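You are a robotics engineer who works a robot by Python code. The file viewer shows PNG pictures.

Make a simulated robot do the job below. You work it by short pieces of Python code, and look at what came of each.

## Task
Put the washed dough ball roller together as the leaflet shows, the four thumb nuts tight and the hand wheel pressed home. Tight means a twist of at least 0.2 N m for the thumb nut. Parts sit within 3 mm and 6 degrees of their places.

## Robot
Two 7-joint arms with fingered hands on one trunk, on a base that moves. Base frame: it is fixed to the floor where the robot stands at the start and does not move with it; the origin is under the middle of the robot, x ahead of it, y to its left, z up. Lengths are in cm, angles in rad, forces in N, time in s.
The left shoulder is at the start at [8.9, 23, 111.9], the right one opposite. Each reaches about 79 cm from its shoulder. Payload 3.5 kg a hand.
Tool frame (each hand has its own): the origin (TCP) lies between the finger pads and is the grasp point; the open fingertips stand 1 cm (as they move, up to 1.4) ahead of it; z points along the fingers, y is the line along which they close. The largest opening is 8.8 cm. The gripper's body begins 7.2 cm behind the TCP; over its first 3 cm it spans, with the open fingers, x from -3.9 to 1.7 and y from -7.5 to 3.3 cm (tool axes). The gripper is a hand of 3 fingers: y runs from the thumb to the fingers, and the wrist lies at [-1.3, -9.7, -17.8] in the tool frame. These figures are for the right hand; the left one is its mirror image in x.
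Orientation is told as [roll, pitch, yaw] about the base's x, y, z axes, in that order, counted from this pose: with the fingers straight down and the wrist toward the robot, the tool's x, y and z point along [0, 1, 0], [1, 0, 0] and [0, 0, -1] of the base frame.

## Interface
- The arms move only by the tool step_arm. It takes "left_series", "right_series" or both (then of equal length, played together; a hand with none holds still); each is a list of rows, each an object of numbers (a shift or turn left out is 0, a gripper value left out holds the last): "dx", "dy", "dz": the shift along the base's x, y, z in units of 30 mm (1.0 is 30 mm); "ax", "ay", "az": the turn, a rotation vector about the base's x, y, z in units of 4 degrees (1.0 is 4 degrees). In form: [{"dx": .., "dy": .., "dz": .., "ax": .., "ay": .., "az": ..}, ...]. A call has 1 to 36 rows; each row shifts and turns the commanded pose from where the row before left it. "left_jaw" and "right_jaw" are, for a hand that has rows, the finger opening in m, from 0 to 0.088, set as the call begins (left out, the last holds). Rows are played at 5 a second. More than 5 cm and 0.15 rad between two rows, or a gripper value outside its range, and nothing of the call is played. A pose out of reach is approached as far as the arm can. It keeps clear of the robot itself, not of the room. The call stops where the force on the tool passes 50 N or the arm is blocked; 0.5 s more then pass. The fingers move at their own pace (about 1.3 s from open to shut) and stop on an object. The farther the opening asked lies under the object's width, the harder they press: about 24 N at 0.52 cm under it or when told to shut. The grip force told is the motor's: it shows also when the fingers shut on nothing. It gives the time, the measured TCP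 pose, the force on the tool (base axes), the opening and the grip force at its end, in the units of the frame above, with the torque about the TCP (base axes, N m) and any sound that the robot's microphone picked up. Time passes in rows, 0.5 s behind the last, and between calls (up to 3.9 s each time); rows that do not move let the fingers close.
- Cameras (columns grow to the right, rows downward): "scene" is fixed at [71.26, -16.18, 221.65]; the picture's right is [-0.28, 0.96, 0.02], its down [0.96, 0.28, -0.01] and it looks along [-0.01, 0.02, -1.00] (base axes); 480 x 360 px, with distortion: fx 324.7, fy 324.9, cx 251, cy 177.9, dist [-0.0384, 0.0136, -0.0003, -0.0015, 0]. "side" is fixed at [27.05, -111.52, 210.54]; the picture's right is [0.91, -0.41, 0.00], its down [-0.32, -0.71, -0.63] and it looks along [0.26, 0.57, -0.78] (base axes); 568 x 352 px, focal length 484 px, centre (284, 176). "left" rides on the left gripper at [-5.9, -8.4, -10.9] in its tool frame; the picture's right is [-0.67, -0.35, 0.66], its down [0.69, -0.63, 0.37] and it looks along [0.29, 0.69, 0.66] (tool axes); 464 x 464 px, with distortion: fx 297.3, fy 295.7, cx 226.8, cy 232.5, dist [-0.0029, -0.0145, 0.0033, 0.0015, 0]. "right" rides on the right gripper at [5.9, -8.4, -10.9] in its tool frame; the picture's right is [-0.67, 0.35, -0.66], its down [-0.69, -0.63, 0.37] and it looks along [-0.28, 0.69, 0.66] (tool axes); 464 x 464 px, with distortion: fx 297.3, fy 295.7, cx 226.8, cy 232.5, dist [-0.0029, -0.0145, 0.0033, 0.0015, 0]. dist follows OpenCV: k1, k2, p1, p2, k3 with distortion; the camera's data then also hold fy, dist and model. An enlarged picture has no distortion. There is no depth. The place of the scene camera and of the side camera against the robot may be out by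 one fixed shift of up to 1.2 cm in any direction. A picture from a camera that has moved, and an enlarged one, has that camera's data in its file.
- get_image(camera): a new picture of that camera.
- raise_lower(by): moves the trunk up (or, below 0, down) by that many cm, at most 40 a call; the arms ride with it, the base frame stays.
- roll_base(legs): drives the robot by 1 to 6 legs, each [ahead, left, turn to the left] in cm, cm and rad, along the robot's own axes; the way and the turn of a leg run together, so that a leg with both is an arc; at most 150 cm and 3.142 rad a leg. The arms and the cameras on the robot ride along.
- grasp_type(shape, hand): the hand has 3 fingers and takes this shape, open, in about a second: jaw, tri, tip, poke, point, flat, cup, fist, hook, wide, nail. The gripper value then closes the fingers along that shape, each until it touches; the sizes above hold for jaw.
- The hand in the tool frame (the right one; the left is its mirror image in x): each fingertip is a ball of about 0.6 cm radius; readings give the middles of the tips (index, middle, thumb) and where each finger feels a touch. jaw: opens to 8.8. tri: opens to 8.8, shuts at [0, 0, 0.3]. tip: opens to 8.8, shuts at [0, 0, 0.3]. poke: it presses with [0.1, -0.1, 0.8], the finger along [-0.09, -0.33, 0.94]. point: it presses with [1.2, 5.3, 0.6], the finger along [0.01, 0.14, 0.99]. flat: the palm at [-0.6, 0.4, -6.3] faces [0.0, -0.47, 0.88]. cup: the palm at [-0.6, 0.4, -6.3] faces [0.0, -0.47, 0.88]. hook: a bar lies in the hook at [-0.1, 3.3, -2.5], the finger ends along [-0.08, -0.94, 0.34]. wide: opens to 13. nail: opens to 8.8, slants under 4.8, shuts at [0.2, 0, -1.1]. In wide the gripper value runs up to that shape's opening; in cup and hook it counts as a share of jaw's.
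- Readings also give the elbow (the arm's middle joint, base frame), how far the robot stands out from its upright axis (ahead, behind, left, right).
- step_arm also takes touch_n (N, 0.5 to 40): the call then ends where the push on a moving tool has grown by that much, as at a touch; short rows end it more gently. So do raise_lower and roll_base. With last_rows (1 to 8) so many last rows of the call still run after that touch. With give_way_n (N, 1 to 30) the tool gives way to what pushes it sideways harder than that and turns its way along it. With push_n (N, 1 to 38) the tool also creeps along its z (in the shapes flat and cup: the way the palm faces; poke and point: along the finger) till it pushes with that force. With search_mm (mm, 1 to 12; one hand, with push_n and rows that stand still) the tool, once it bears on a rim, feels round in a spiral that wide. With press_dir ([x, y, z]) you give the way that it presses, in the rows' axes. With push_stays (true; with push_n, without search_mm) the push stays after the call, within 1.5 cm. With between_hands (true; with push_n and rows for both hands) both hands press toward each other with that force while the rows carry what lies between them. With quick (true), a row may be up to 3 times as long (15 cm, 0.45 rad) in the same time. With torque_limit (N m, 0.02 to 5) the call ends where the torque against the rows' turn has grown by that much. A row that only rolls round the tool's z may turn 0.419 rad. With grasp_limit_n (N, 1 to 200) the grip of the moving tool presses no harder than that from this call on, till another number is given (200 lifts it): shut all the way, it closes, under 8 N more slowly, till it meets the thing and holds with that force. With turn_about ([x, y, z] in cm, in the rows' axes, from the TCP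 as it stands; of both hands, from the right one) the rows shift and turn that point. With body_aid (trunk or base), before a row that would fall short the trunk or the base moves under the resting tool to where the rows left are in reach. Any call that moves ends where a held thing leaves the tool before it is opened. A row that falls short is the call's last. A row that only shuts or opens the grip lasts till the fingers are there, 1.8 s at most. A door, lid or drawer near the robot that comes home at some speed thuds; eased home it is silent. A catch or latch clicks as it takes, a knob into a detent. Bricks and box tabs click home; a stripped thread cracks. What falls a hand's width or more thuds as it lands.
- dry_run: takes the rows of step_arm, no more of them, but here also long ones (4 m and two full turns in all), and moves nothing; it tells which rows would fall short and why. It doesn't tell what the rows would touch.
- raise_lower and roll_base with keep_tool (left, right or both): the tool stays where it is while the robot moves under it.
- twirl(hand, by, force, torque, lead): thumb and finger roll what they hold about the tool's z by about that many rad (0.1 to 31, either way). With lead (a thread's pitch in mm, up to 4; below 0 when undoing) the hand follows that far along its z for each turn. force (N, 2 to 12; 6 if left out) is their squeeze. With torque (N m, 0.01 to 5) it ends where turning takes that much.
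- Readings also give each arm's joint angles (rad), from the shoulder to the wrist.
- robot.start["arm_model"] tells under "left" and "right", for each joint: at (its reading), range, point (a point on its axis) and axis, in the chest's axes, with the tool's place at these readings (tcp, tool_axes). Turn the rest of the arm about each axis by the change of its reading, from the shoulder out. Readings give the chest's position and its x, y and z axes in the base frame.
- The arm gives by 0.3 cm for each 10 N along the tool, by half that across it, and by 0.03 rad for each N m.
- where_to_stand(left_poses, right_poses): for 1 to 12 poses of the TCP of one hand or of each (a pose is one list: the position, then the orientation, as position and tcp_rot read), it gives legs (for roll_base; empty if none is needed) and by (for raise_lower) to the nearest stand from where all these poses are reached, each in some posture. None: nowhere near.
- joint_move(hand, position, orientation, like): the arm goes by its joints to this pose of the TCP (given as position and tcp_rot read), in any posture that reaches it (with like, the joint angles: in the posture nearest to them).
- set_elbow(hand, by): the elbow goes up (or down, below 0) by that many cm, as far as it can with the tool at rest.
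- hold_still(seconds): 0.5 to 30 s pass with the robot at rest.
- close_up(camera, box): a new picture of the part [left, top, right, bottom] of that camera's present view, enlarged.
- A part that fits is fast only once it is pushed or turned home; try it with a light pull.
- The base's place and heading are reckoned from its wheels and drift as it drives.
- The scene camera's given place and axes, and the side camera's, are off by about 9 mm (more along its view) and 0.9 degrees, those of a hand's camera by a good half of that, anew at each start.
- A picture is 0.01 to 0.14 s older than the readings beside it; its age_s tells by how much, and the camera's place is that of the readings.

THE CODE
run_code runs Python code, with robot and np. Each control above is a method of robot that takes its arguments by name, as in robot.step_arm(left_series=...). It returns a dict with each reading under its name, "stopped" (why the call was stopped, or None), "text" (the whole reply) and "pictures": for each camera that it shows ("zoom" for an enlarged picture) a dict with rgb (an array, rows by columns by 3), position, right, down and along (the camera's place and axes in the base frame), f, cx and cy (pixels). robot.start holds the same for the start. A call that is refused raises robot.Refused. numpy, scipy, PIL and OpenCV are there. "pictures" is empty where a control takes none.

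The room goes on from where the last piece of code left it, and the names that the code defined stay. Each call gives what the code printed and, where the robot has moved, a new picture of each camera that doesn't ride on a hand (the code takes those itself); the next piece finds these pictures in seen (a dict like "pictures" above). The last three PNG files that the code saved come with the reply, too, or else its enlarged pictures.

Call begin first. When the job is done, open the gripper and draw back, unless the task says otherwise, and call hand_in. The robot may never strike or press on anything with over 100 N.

Request:
begin()

```text
The code runs in /workdir/runs/start0.
time_s: 0.0
left_position: [40.32, 4.08, 117.75]
left_tcp_rot: [-0.002, 0.002, 0.0]
left_ft_force: [-0.2, 0.4, 0.6]
left_ft_torque: [0.03, 0.01, 0.01]
left_gripper_width: 8.79
left_gripper_force: 0.1
left_shape: jaw
left_fingertips: [[-0.48, 4.85, 0.25], [0.91, 5.01, 0.3], [-0.02, -4.96, 0.04]]
left_joint angles: [2.536, 1.023, -1.408, 2.004, 2.382, -1.888, 2.138]
left_elbow: [27.21, 33.55, 133.35]
right_position: [36.69, -28.97, 113.06]
right_tcp_rot: [-0.001, 0.001, 0.0]
right_ft_force: [-0.4, 0.6, 0.5]
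right_ft_torque: [0.01, -0.05, -0.01]
right_gripper_width: 8.76
right_gripper_force: 0.0
right_shape: jaw
right_fingertips: [[0.43, 4.96, 0.22], [-0.9, 4.99, 0.29], [-0.01, -5.03, 0.07]]
right_joint angles: [0.976, 2.302, -0.162, 2.316, 2.414, -1.34, 1.182]
right_elbow: [4.04, -47.5, 127.36]
trunk travel left (down, up): [-17.5, 28.0]
robot x, y, heading: [-0.08, 0.01, -0.004]
stands out: [46.7, 23.0, 39.4, 55.3]
chest position: [3.53, -0.16, 109.58]
chest axes: [[0.9783, 0.0002, -0.2073], [0.0, 1.0, 0.0008], [0.2073, -0.0008, 0.9783]]
at 0 s; pictures: scene, side
```

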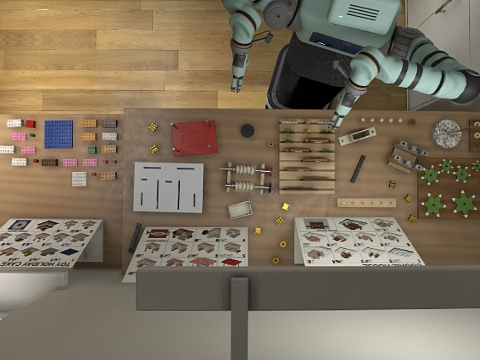

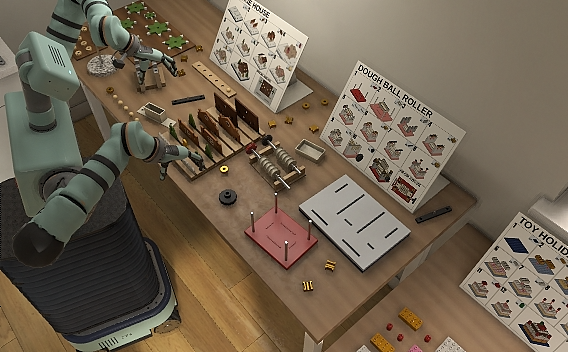

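```python
from PIL import Image
import json
def save(p,name):
    Image.fromarray(p['rgb']).save(name)
print(robot.start.keys())
print(robot.start['arm_model'])
r=robot.close_up(camera='side',box=[320,55,470,215]); print(r['text']); save(r['pictures']['zoom'],'a.png'); print(r['pictures']['zoom']['rgb'].shape)
r=robot.close_up(camera='side',box=[210,130,420,300]); save(r['pictures']['zoom'],'b.png')
r=robot.close_up(camera='scene',box=[120,105,350,290]); save(r['pictures']['zoom'],'c.png')
```

```text
dict_keys(['stopped', 'text', 'time_s', 'left_position', 'left_tcp_rot', 'left_ft_force', 'left_ft_torque', 'left_gripper_width', 'left_gripper_force', 'left_shape', 'left_fingertips', 'left_joint angles', 'left_elbow', 'right_position', 'right_tcp_rot', 'right_ft_force', 'right_ft_torque', 'right_gripper_width', 'right_gripper_force', 'right_shape', 'right_fingertips', 'right_joint angles', 'right_elbow', 'trunk travel left (down, up)', 'robot x, y, heading', 'stands out', 'chest position', 'chest axes', 'pictures', 'arm_model'])
{'left': {'at': [2.53509, 1.02294, -1.40831, 2.00329, 2.38185, -1.88792, 2.13733], 'range': [[-1.15192, 2.96706], [-0.40143, 2.56563], [-2.56563, 2.56563], [0.03491, 2.51327], [-2.86234, 2.86234], [-2.86234, 2.86234], [-3.00197, 3.00197]], 'point': [[3.71, 17.39, 0.06], [4.84, 23.06, 3.53], [8.69, 27.13, 10.62], [18.34, 34.05, 28.27], [20.09, 25.01, 30.96], [20.83, 5.59, 31.33], [24.98, 5.59, 27.73]], 'axis': [[0.0006, -0.9556, -0.2947], [-0.823, -0.1678, 0.5426], [-0.4256, -0.4505, -0.7848], [0.8731, 0.0237, -0.487], [-0.0377, 0.9991, -0.019], [-0.8569, 0.464, -0.2245], [-0.7552, 0.0004, 0.6555]], 'slides': [False, False, False, False, False, False, False], 'tcp': [34.01, 4.31, 15.96], 'tool_axes': [[-0.0005, 1.0, -0.0011], [0.978, 0.0008, 0.2087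], [0.2087, -0.001, -0.978]]}, 'right': {'at': [0.97564, 2.30139, -0.16249, 2.31588, 2.41292, -1.34094, 1.18211], 'range': [[-1.15192, 2.96706], [-0.40143, 2.56563], [-2.56563, 2.56563], [0.03491, 2.51327], [-2.86234, 2.86234], [-2.86234, 2.86234], [-3.00197, 3.00197]], 'point': [[3.71, -17.21, 0.09], [5.35, -23.69, 0.94], [2.22, -30.9, 5.38], [-3.15, -47.29, 17.84], [4.11, -42.7, 22.11], [18.3, -29.99, 25.97], [22.45, -29.99, 22.36]], 'axis': [[-0.0009, -0.9551, 0.2963], [-0.5587, -0.2453, -0.7923], [-0.347, -0.7985, 0.4919], [-0.653, 0.5822, 0.4844], [0.7301, 0.654, 0.1981], [0.9032, -0.3276, 0.2775], [0.755, -0.0006, -0.6557]], 'slides': [False, False, False, False, False, False, False], 'tcp': [31.48, -28.74, 10.59], 'tool_axes': [[-0.0003, 1.0, -0.0013], [0.9781, 0.0006, 0.2084], [0.2084, -0.0012, -0.978]]}}
2.20 times; it has an f, cx and cy of its own
(352, 568, 3)
at 0 s; pictures: a.png, b.png, c.png
```

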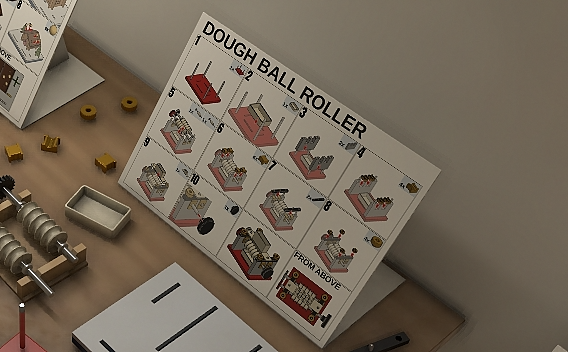

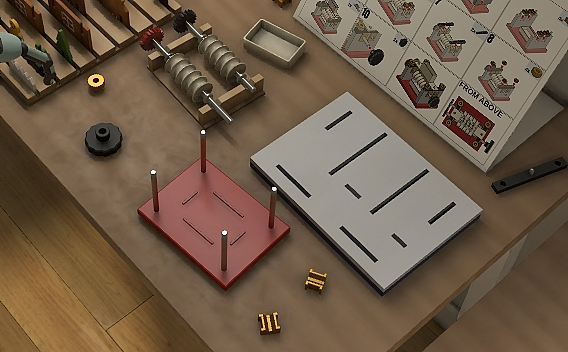

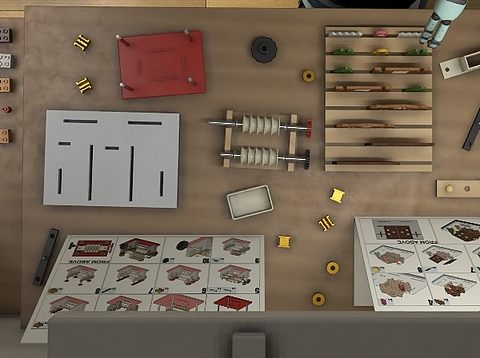

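```python
def zoom(cam,box,name=None,scale=2):
    r=robot.close_up(camera=cam,box=box); p=r['pictures']['zoom']
    if name:
        im=Image.fromarray(p['rgb']); im=im.resize((int(im.width*scale),int(im.height*scale)),Image.LANCZOS); im.save(name)
    return p
zoom('side',[335,65,425,123],'a.png')
zoom('side',[385,85,475,143],'b.png')
zoom('side',[315,100,405,158],'c.png')
```

```text
at 0 s; pictures: a.png, b.png, c.png
```

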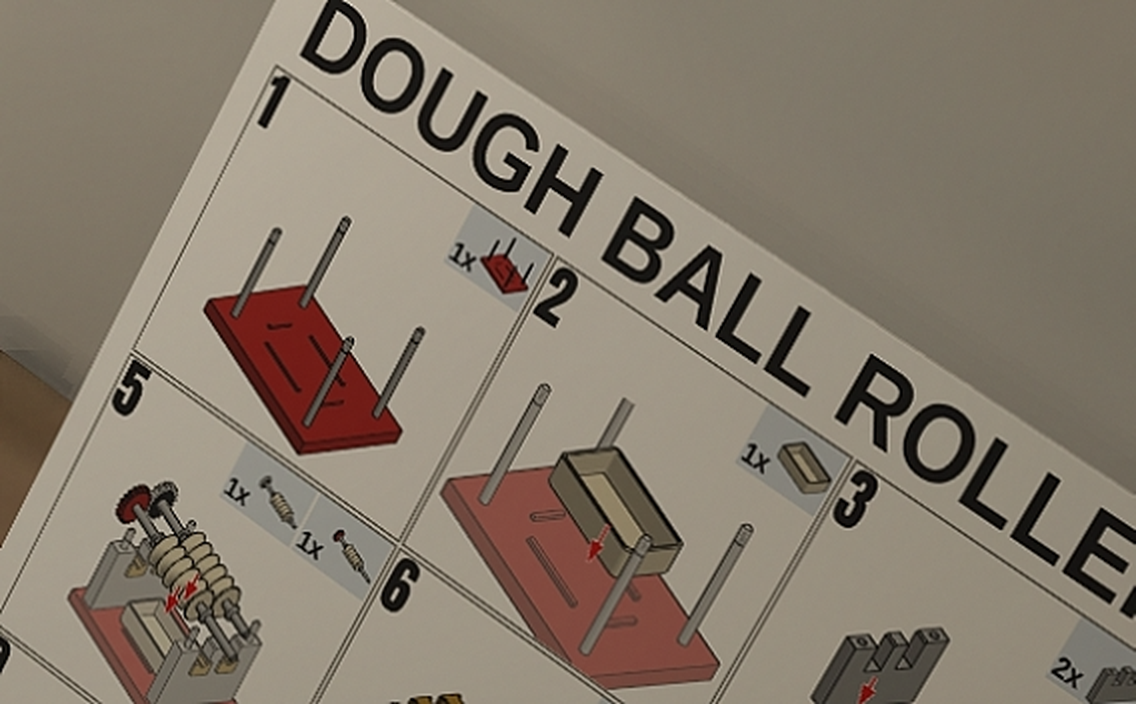

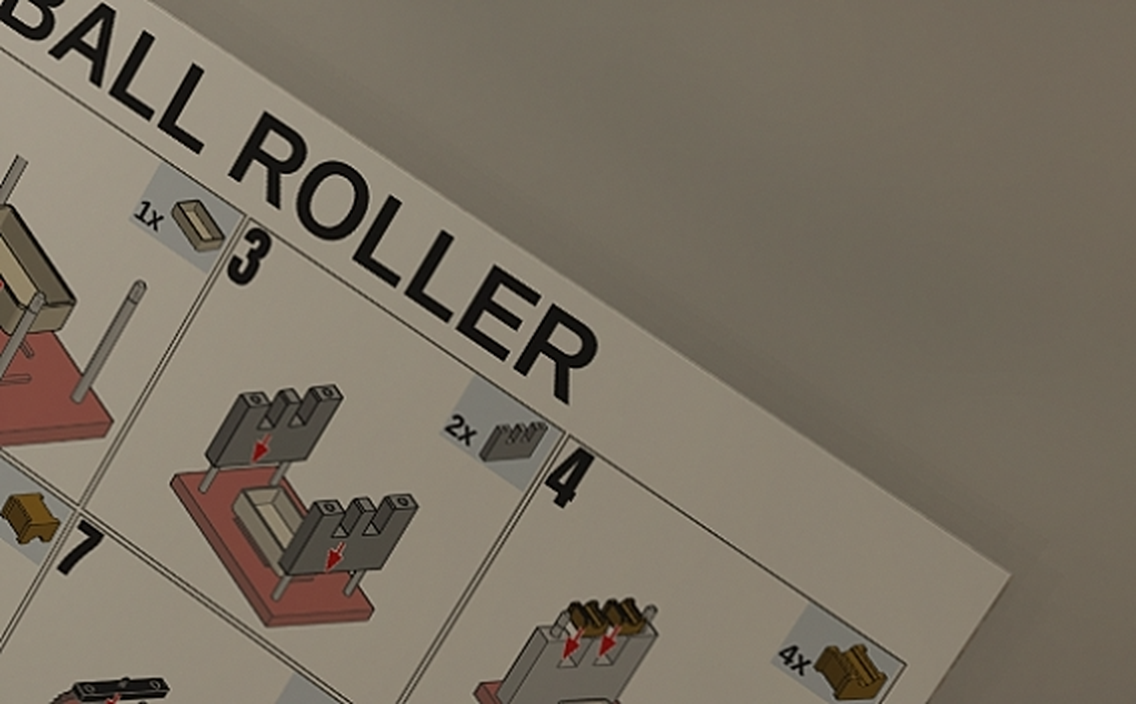

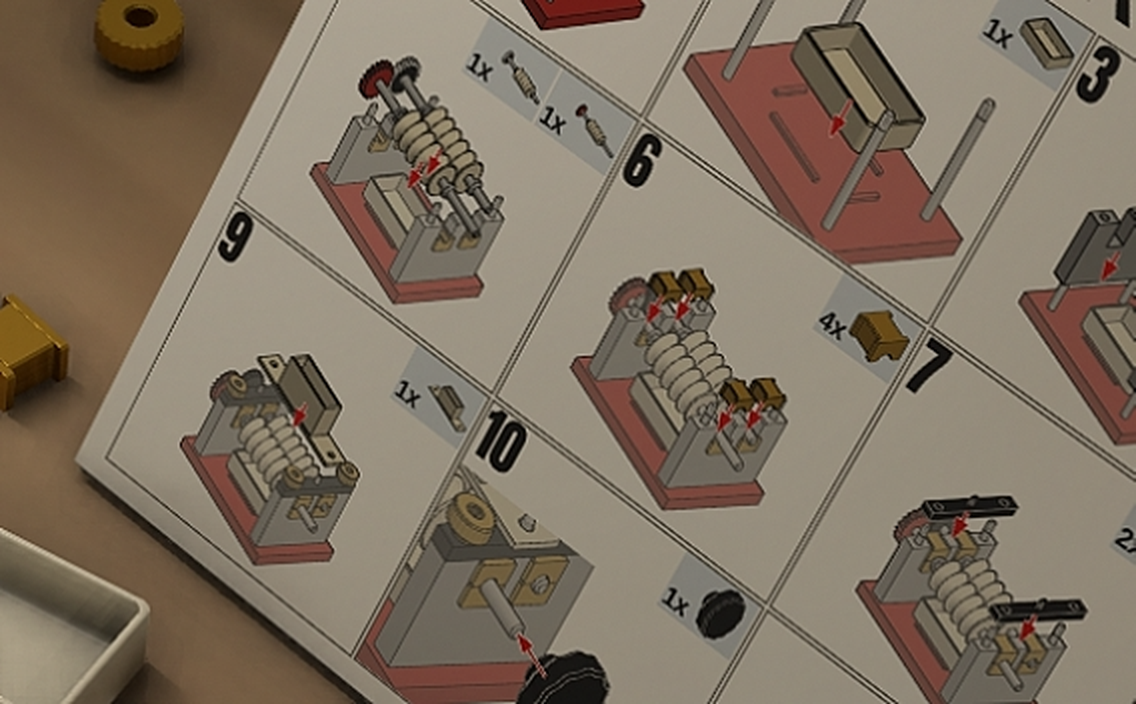

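```python
zoom('side',[375,125,465,183],'a.png')
zoom('side',[350,150,440,208],'b.png')
zoom('side',[60,20,240,140],'c.png')
```

```text
at 0 s; pictures: a.png, b.png, c.png
```

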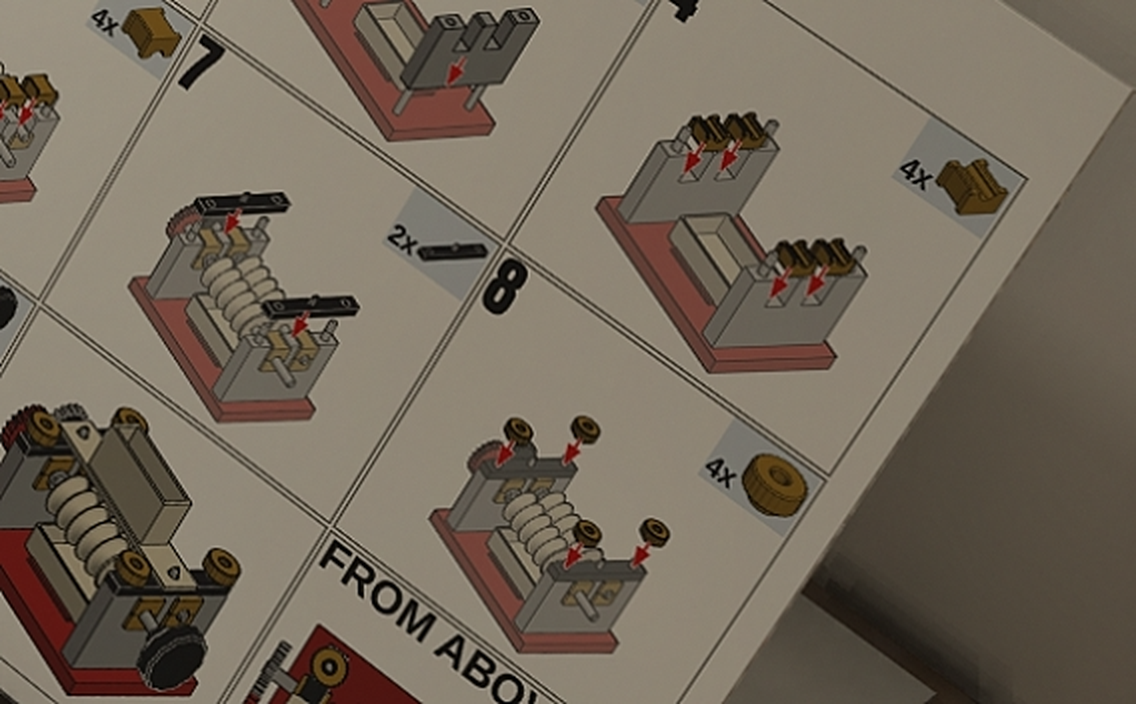

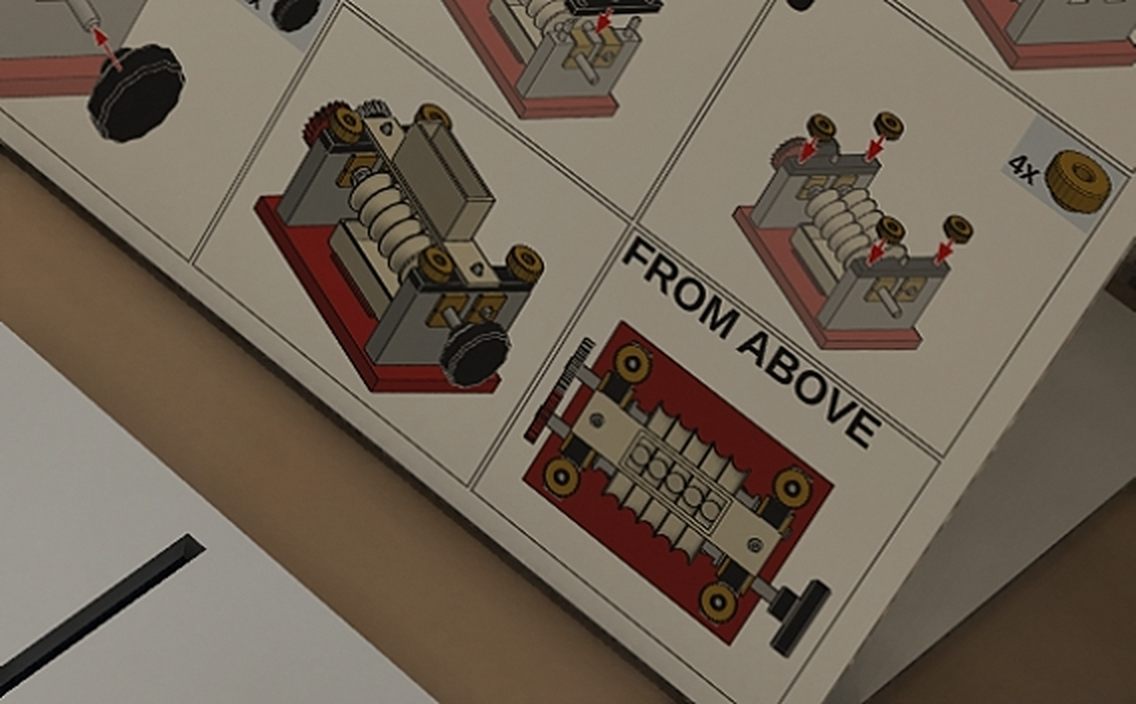

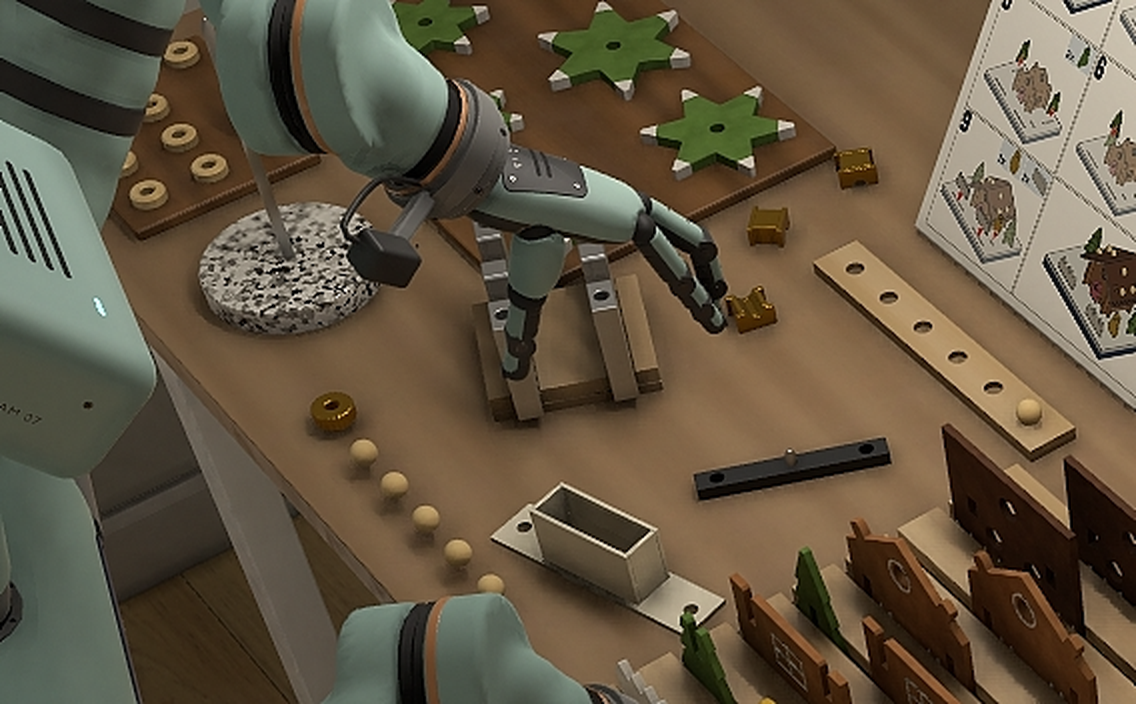

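```python
zoom('scene',[135,110,235,185],'a.png',2.4)
zoom('scene',[205,115,315,200],'b.png',2.4)
zoom('scene',[210,185,320,270],'c.png',2.4)
```

```text
at 0 s; pictures: a.png, b.png, c.png
```

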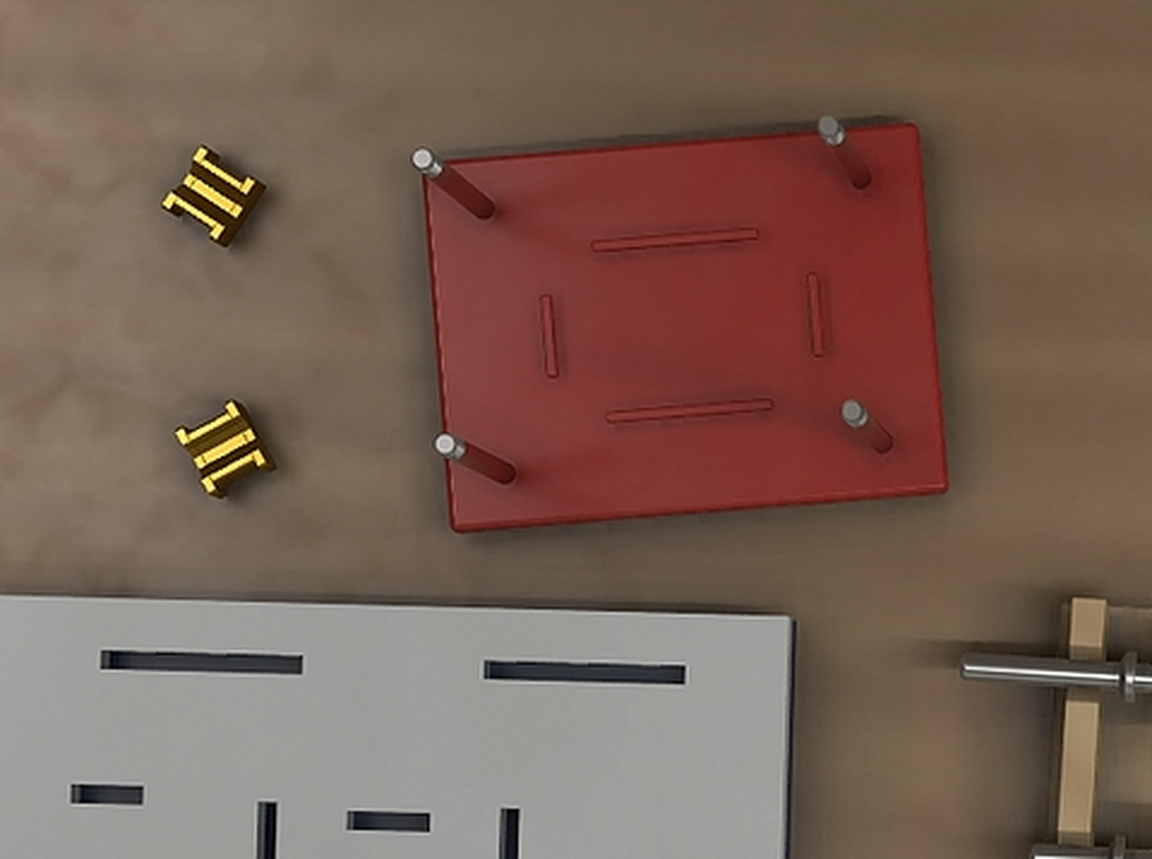

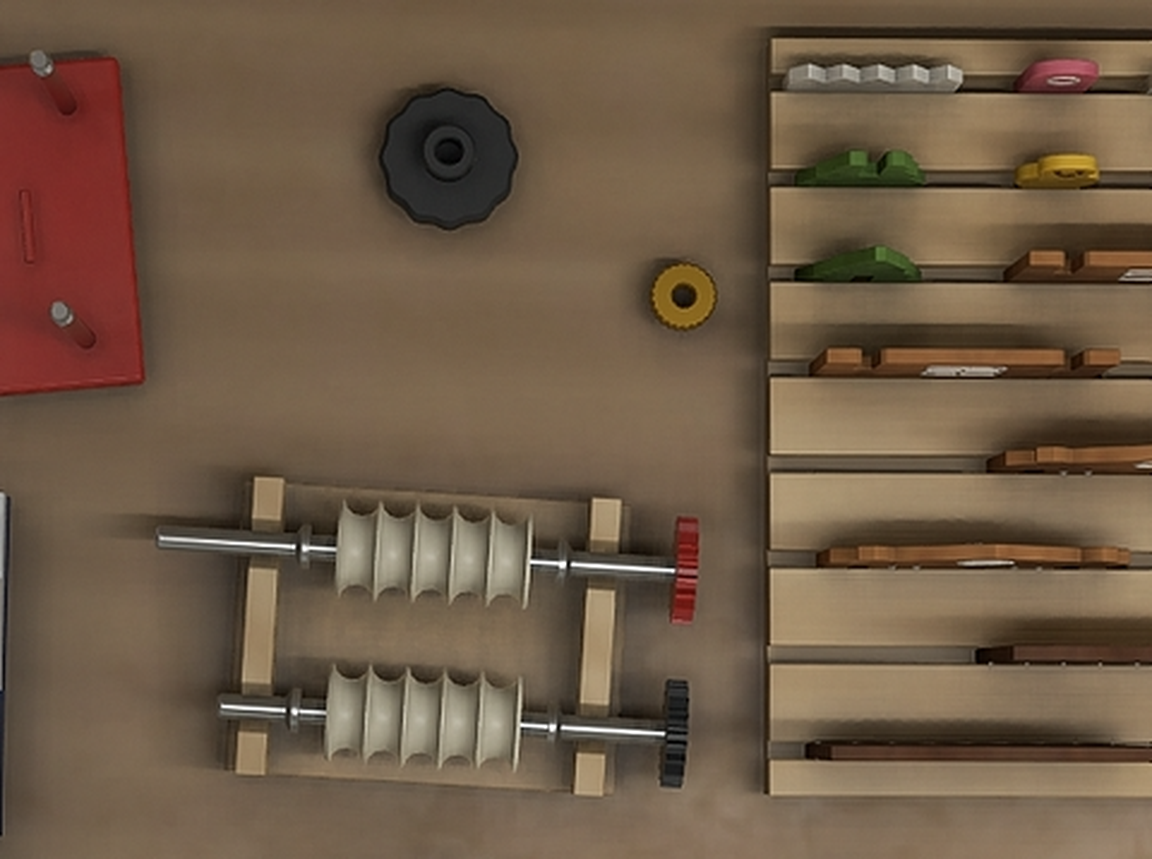

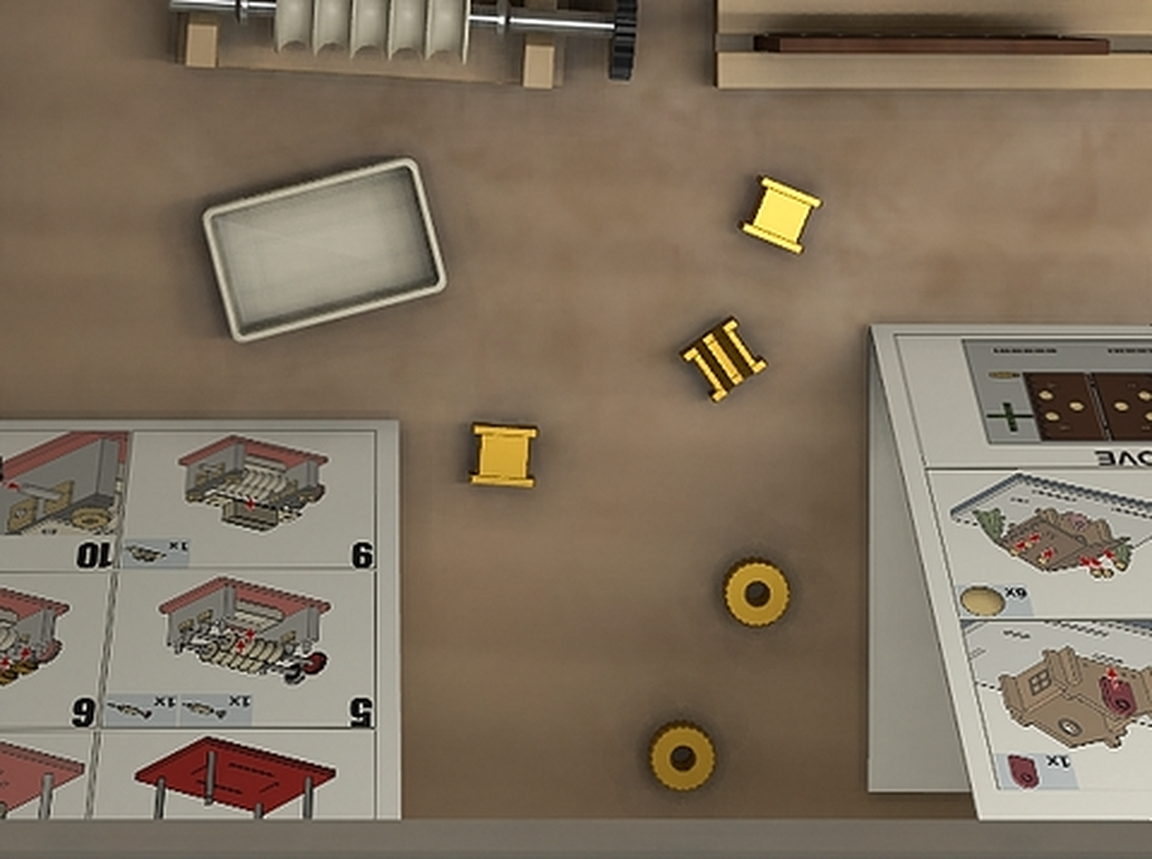

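```python
zoom('scene',[330,105,440,190],'a.png',2.4)
zoom('scene',[345,155,455,240],'b.png',2.4)
zoom('scene',[100,190,220,280],'c.png',2.4)
```

```text
at 0 s; pictures: a.png, b.png, c.png
```

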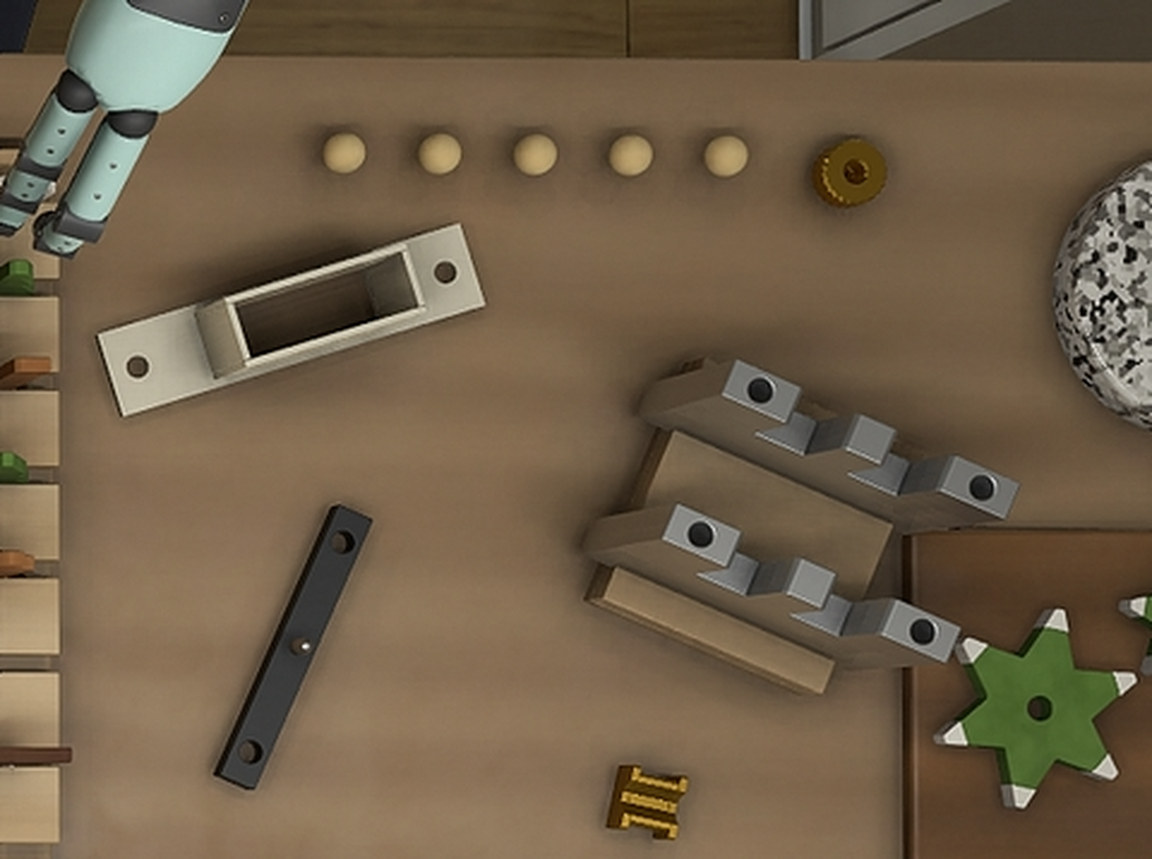

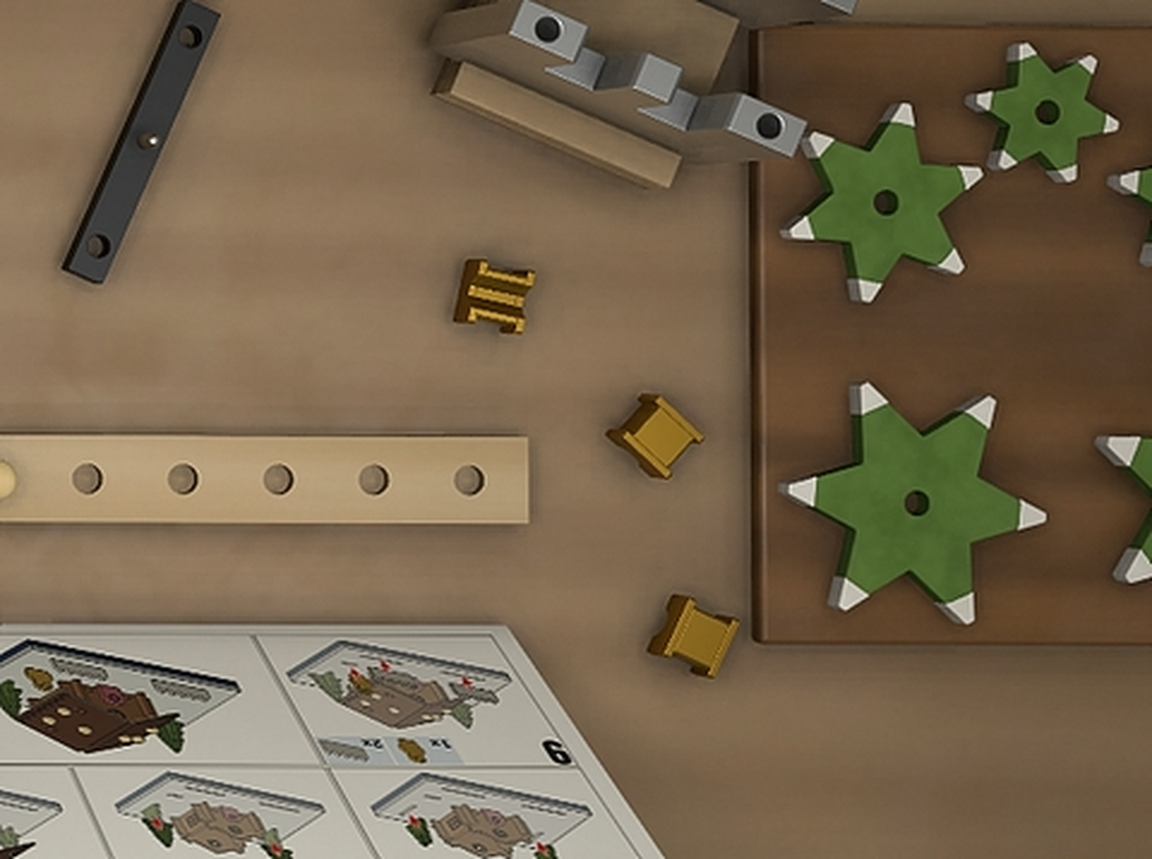

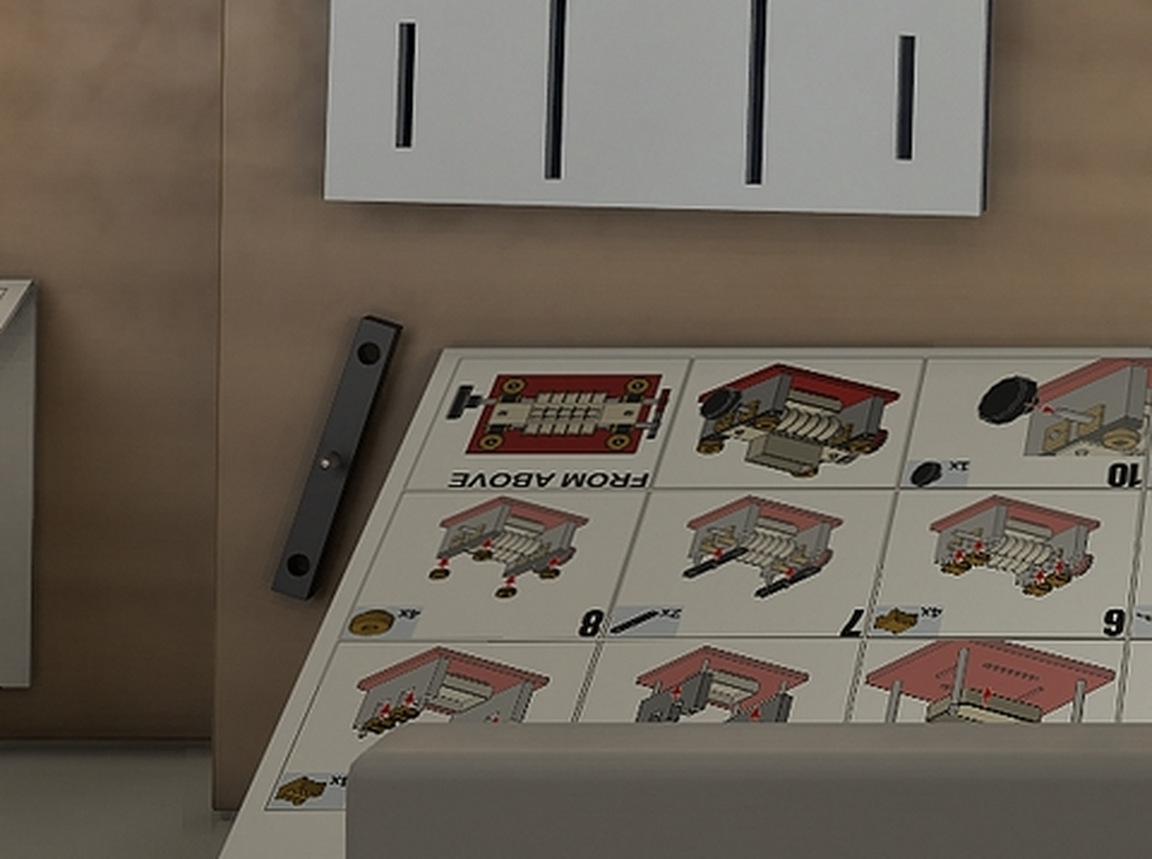

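```python
import cv2
from scipy.spatial.transform import Rotation as Rot
np.set_printoptions(precision=3,suppress=True)
for k,p in robot.start['pictures'].items():
    print(k,{a:b for a,b in p.items() if a!='rgb'})
def ray(p,u,v):
    f=p['f']; fy=p.get('fy',f) or f
    if p.get('dist') is not None:
        K=np.array([[f,0,p['cx']],[0,fy,p['cy']],[0,0,1.]])
        x,y=cv2.undistortPoints(np.array([[[u,v]]],float),K,np.array(p['dist'],float))[0,0]
    else: x,y=(u-p['cx'])/f,(v-p['cy'])/fy
    d=np.array(p['right'])*x+np.array(p['down'])*y+np.array(p['along'])
    return np.array(p['position'],float),d/np.linalg.norm(d)
def onz(p,u,v,z):
    o,d=ray(p,u,v); return o+d*(z-o[2])/d[2]
def proj(p,X):
    X=np.atleast_2d(np.array(X,float))-np.array(p['position'])
    c=np.stack([X@np.array(p['right']),X@np.array(p['down']),X@np.array(p['along'])],1)
    f=p['f']; fy=p.get('fy',f) or f
    K=np.array([[f,0,p['cx']],[0,fy,p['cy']],[0,0,1.]])
    d=np.array(p['dist'],float) if p.get('dist') is not None else np.zeros(5)
    return cv2.projectPoints(c,np.zeros(3),np.zeros(3),K,d)[0][:,0]
def tri(rays):
    A=np.zeros((3,3));b=np.zeros(3)
    for o,d in rays:
        M=np.eye(3)-np.outer(d,d);A+=M;b+=M@o
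    X=np.linalg.solve(A,b)
    return X,[float(np.linalg.norm(np.cross(X-o,d))) for o,d in rays]
pa=zoom('scene',[135,110,235,185]); pb=zoom('side',[235,185,345,275],'b.png',2)
print({a:b for a,b in pa.items() if a!='rgb'})
SC=robot.start['pictures']['scene'];SD=robot.start['pictures']['side']
```

```text
scene {'position': array([ 71.26, -16.18, 221.65]), 'right': array([-0.28 ,  0.96 ,  0.019]), 'down': array([ 0.96 ,  0.28 , -0.007]), 'along': array([-0.013,  0.016, -1.   ]), 'f': 324.7, 'cx': 251.0, 'cy': 177.9, 'fy': 324.9, 'dist': array([-0.038,  0.014, -0.   , -0.002,  0.   ]), 'model': 'radial', 'age_s': 0.075}
right {'position': array([ 28.48, -23.08, 124.  ]), 'right': array([ 0.35 , -0.67 ,  0.655]), 'down': array([-0.63 , -0.686, -0.365]), 'along': array([ 0.694, -0.285, -0.662]), 'f': 297.3, 'cx': 226.8, 'cy': 232.5, 'fy': 295.7, 'dist': array([-0.003, -0.015,  0.003,  0.002,  0.   ]), 'model': 'radial', 'age_s': 0.038}
left {'position': array([ 31.83,  -1.87, 128.79]), 'right': array([-0.348, -0.669, -0.657]), 'down': array([-0.63 ,  0.685, -0.365]), 'along': array([ 0.694,  0.287, -0.66 ]), 'f': 297.3, 'cx': 226.8, 'cy': 232.5, 'fy': 295.7, 'dist': array([-0.003, -0.015,  0.003,  0.002,  0.   ]), 'model': 'radial', 'age_s': 0.042}
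side {'position': array([  27.05, -111.52,  210.54]), 'right': array([ 0.912, -0.411,  0.   ]), 'down': array([-0.32 , -0.71 , -0.627]), 'along': array([ 0.258,  0.572, -0.779]), 'f': 483.6, 'cx': 284.0, 'cy': 176.0, 'age_s': 0.114}
{'position': array([ 71.26, -16.18, 221.65]), 'right': array([-0.28 ,  0.96 ,  0.019]), 'down': array([ 0.96 ,  0.28 , -0.007]), 'along': array([-0.013,  0.016, -1.   ]), 'f': 1544.8, 'cx': 555.0, 'cy': 324.4, 'age_s': 0.075}
at 0 s; pictures: b.png
```

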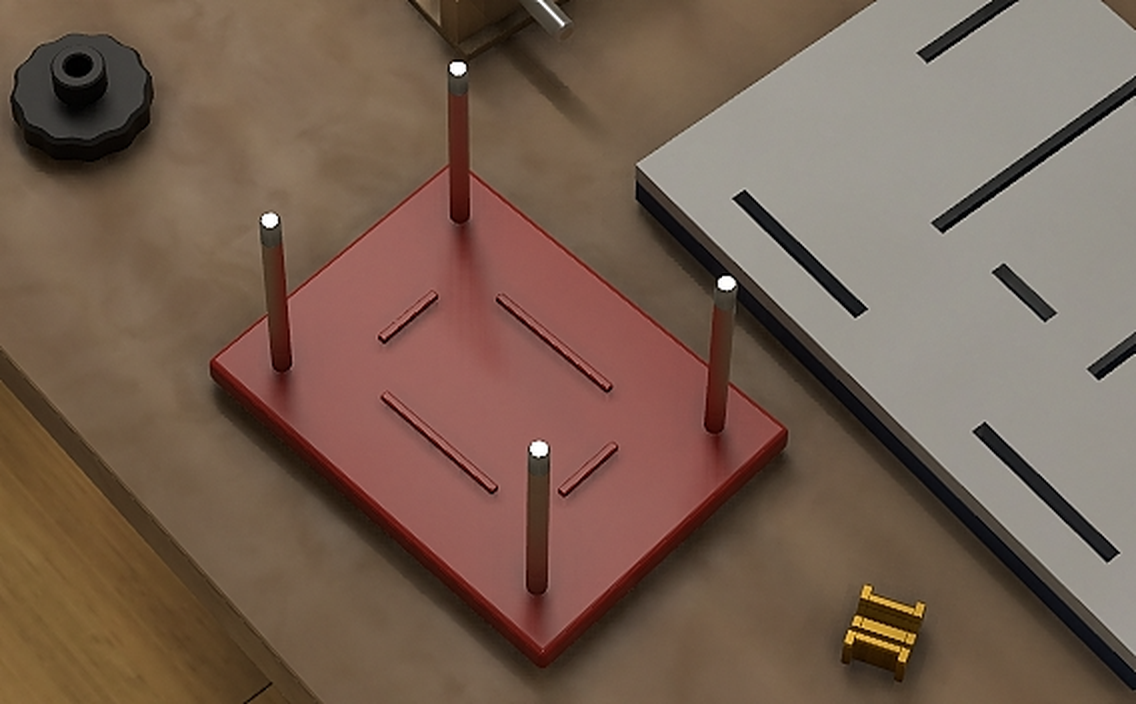

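```python
def R_(p,u,v,s): return ray(p,(u+.5)/s-.5,(v+.5)/s-.5)
def Z_(p,u,v,s,z): return onz(p,(u+.5)/s-.5,(v+.5)/s-.5,z)
pts={'s_nearR':((422,159),(539,448)),'s_farR':((445,443),(726,283)),'s_nearL':((829,126),(269,219)),'s_farL':((853,410),(458,68)),
'c_nearR':((425,163),(542,652)),'c_farR':((453,528),(786,430)),'c_nearL':((917,125),(211,362)),
'f_nearR':((485,210),(537,586)),'f_farR':((506,474),(715,426)),'f_nearL':((861,180),(282,364)),'f_farL':((883,443),(460,216))}
for k,(a,b) in pts.items():
    print(k,*tri([R_(pa,*a,2.4),R_(pb,*b,2)]))
for k in ['left','right']:
    r=robot.get_image(camera=k); Image.fromarray(r['pictures'][k]['rgb']).resize((928,928),Image.LANCZOS).save(k+'.png')
```

```text
s_nearR [ 57.095 -49.153  95.717] [1.1556675522591844, 1.1556675522591948]
s_farR [ 66.122 -45.66   95.812] [1.1527726305067176, 1.1527726305067287]
s_nearL [ 52.086 -36.293  95.732] [1.189867008256219, 1.1898670082562168]
s_farL [ 61.158 -32.795  95.783] [1.1570113876932129, 1.157011387693219]
c_nearR [ 56.147 -51.645  85.752] [1.177376997900879, 1.177376997900871]
c_farR [ 68.633 -46.863  85.784] [1.2191224723491612, 1.2191224723491623]
c_nearL [ 49.663 -34.883  85.515] [1.1978192382329615, 1.19781923823296]
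f_nearR [ 57.147 -49.068  85.702] [1.2071947152323028, 1.2071947152323157]
f_farR [ 66.213 -45.586  85.775] [1.2013856247503578, 1.2013856247503367]
f_nearL [ 52.161 -36.228  85.708] [1.252129681861594, 1.2521296818615826]
f_farL [ 61.219 -32.727  85.811] [1.2368472160978823, 1.2368472160978625]
at 0 s; pictures: left.png, right.png
```

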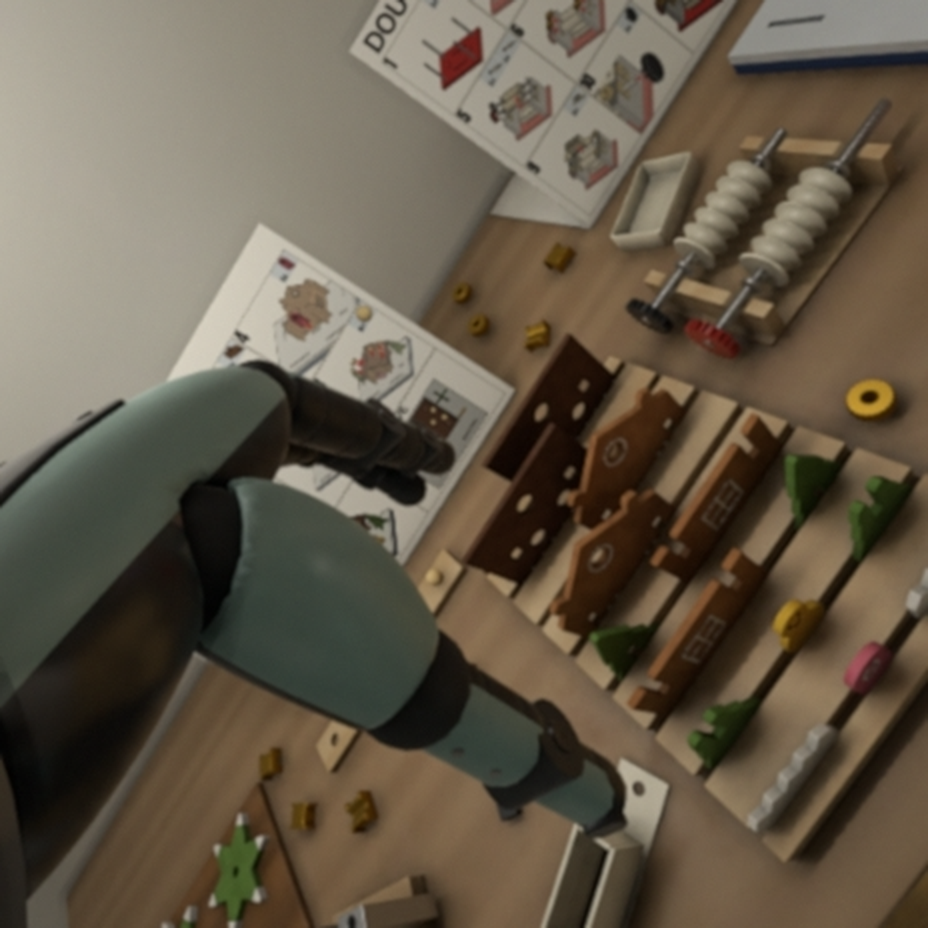

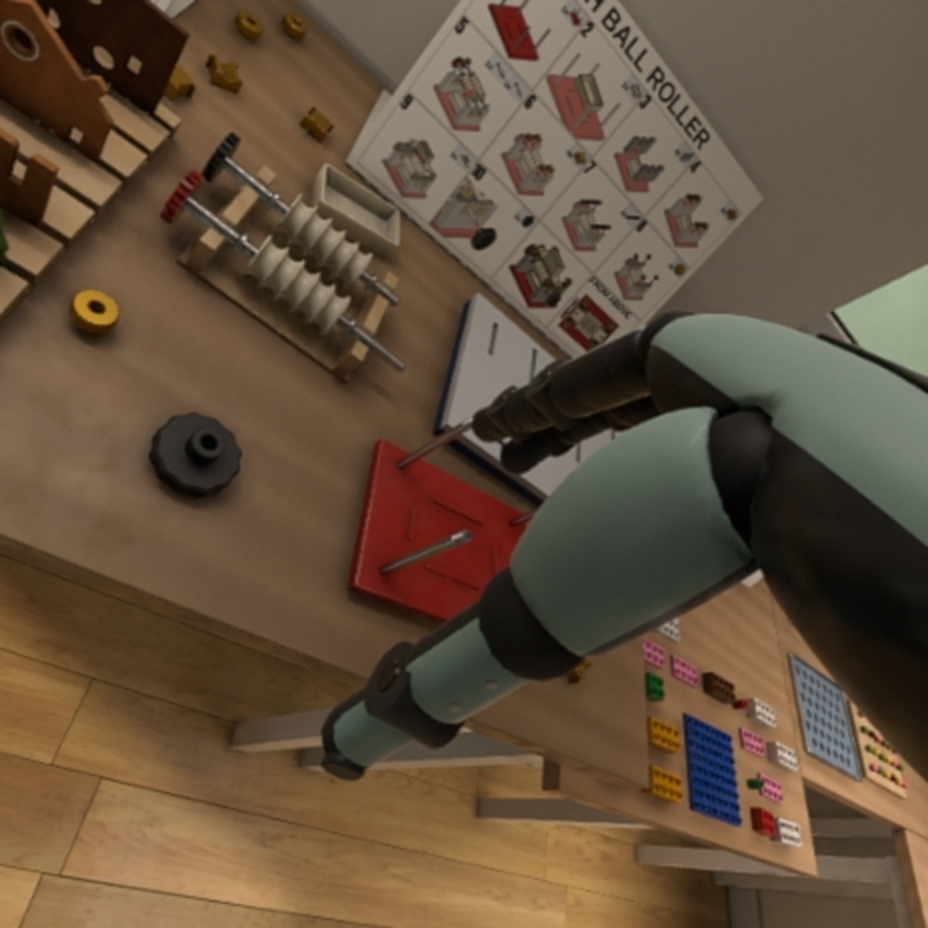

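```python
R0=np.array([[0,1,0],[1,0,0],[0,0,-1.]]).T
def rpy2R(r): return Rot.from_euler('xyz',r).as_matrix()@R0
def R2rpy(R): return Rot.from_matrix(R@R0.T).as_euler('xyz')
S={'last':robot.start}
def upd(r):
    if 'left_position' in r: S['last']=r
    return r
def pose(h,r=None):
    r=r or S['last']; return np.array(r[h+'_position'],float),rpy2R(r[h+'_tcp_rot'])
r=robot.get_image(camera='right'); print(r.keys()); print(r['text'])
r=robot.hold_still(seconds=0.5); upd(r); print(r['text']); print(r['left_position'],r['left_tcp_rot'])
zoom('scene',[200,0,480,150],'a.png',2)
zoom('side',[0,130,340,352],'b.png',2)
for k,(u,v) in dict(edgeR=(124,108),edgeL=(405,110),base=(194,138),tray=(241,209),frames=(405,155),bar1=(358,168),bar2=(135,238),nut3=(275,260),hop=(357,136)).items():
    X=onz(SC,u,v,84.5); a=0.284; print(k,X,[X[0]*np.cos(a)+X[1]*np.sin(a),-X[0]*np.sin(a)+X[1]*np.cos(a)])
```

```text
dict_keys(['stopped', 'text', 'taken', 'pictures'])
taken
time_s: 0.5
left_position: [40.32, 4.04, 117.7]
left_tcp_rot: [0.0, 0.002, 0.0]
left_ft_force: [-0.1, -0.3, 0.6]
left_mean force: [-0.07, -0.5, 0.14]
left_ft_torque: [0.0, 0.03, 0.02]
left_gripper_width: 8.79
left_gripper_force: 0.1
left_shape: jaw
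left_fingertips: [[-0.48, 4.85, 0.25], [0.91, 5.01, 0.3], [-0.02, -4.96, 0.04]]
left_joint angles: [2.534, 1.021, -1.408, 2.002, 2.382, -1.888, 2.138]
left_elbow: [27.21, 33.55, 133.35]
right_position: [36.71, -28.98, 113.1]
right_tcp_rot: [0.001, 0.001, 0.0]
right_ft_force: [-0.1, 0.1, 1.2]
right_mean force: [-0.26, 0.1, -0.07]
right_ft_torque: [0.0, -0.03, 0.02]
right_gripper_width: 8.76
right_gripper_force: 0.0
right_shape: jaw
right_fingertips: [[0.43, 4.96, 0.22], [-0.9, 4.99, 0.29], [-0.01, -5.03, 0.07]]
right_joint angles: [0.974, 2.3, -0.161, 2.313, 2.416, -1.342, 1.182]
right_elbow: [4.06, -47.46, 127.56]
trunk travel left (down, up): [-17.5, 28.0]
robot x, y, heading: [-0.08, 0.01, -0.004]
stands out: [46.7, 23.0, 39.4, 55.3]
chest position: [3.53, -0.17, 109.58]
chest axes: [[0.9783, 0.0002, -0.2073], [0.0, 1.0, 0.0009], [0.2073, -0.0009, 0.9783]]
[40.32, 4.04, 117.7] [0.0, 0.002, 0.0]
edgeR [ 56.22  -73.692  84.5  ] [np.float64(33.31981312201729), np.float64(-86.49325725263657)]
edgeL [22.808 41.748 84.5  ] [np.float64(33.591894200879295), np.float64(33.684683115446646)]
base [ 60.121 -41.747  84.5  ] [np.float64(46.0154759827137), np.float64(-56.92050340332926)]
tray [ 83.321 -14.339  84.5  ] [np.float64(75.9655727303569), np.float64(-37.11143124832157)]
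frames [41.513 47.031 84.5  ] [np.float64(53.02821208811747), np.float64(33.51499926499725)]
bar1 [52.685 28.796 84.5  ] [np.float64(58.64358279443122), np.float64(12.880583373771197)]
bar2 [107.496 -53.755  84.5  ] [np.float64(88.1281317733694), np.float64(-81.72202803796654)]
nut3 [100.063   5.536  84.5  ] [np.float64(97.60630240817387), np.float64(-22.72309351368724)]
hop [39.648 24.609 84.5  ] [np.float64(44.955211753570374), np.float64(12.51405120832994)]
at 1 s; pictures: scene, side, a.png, b.png
```

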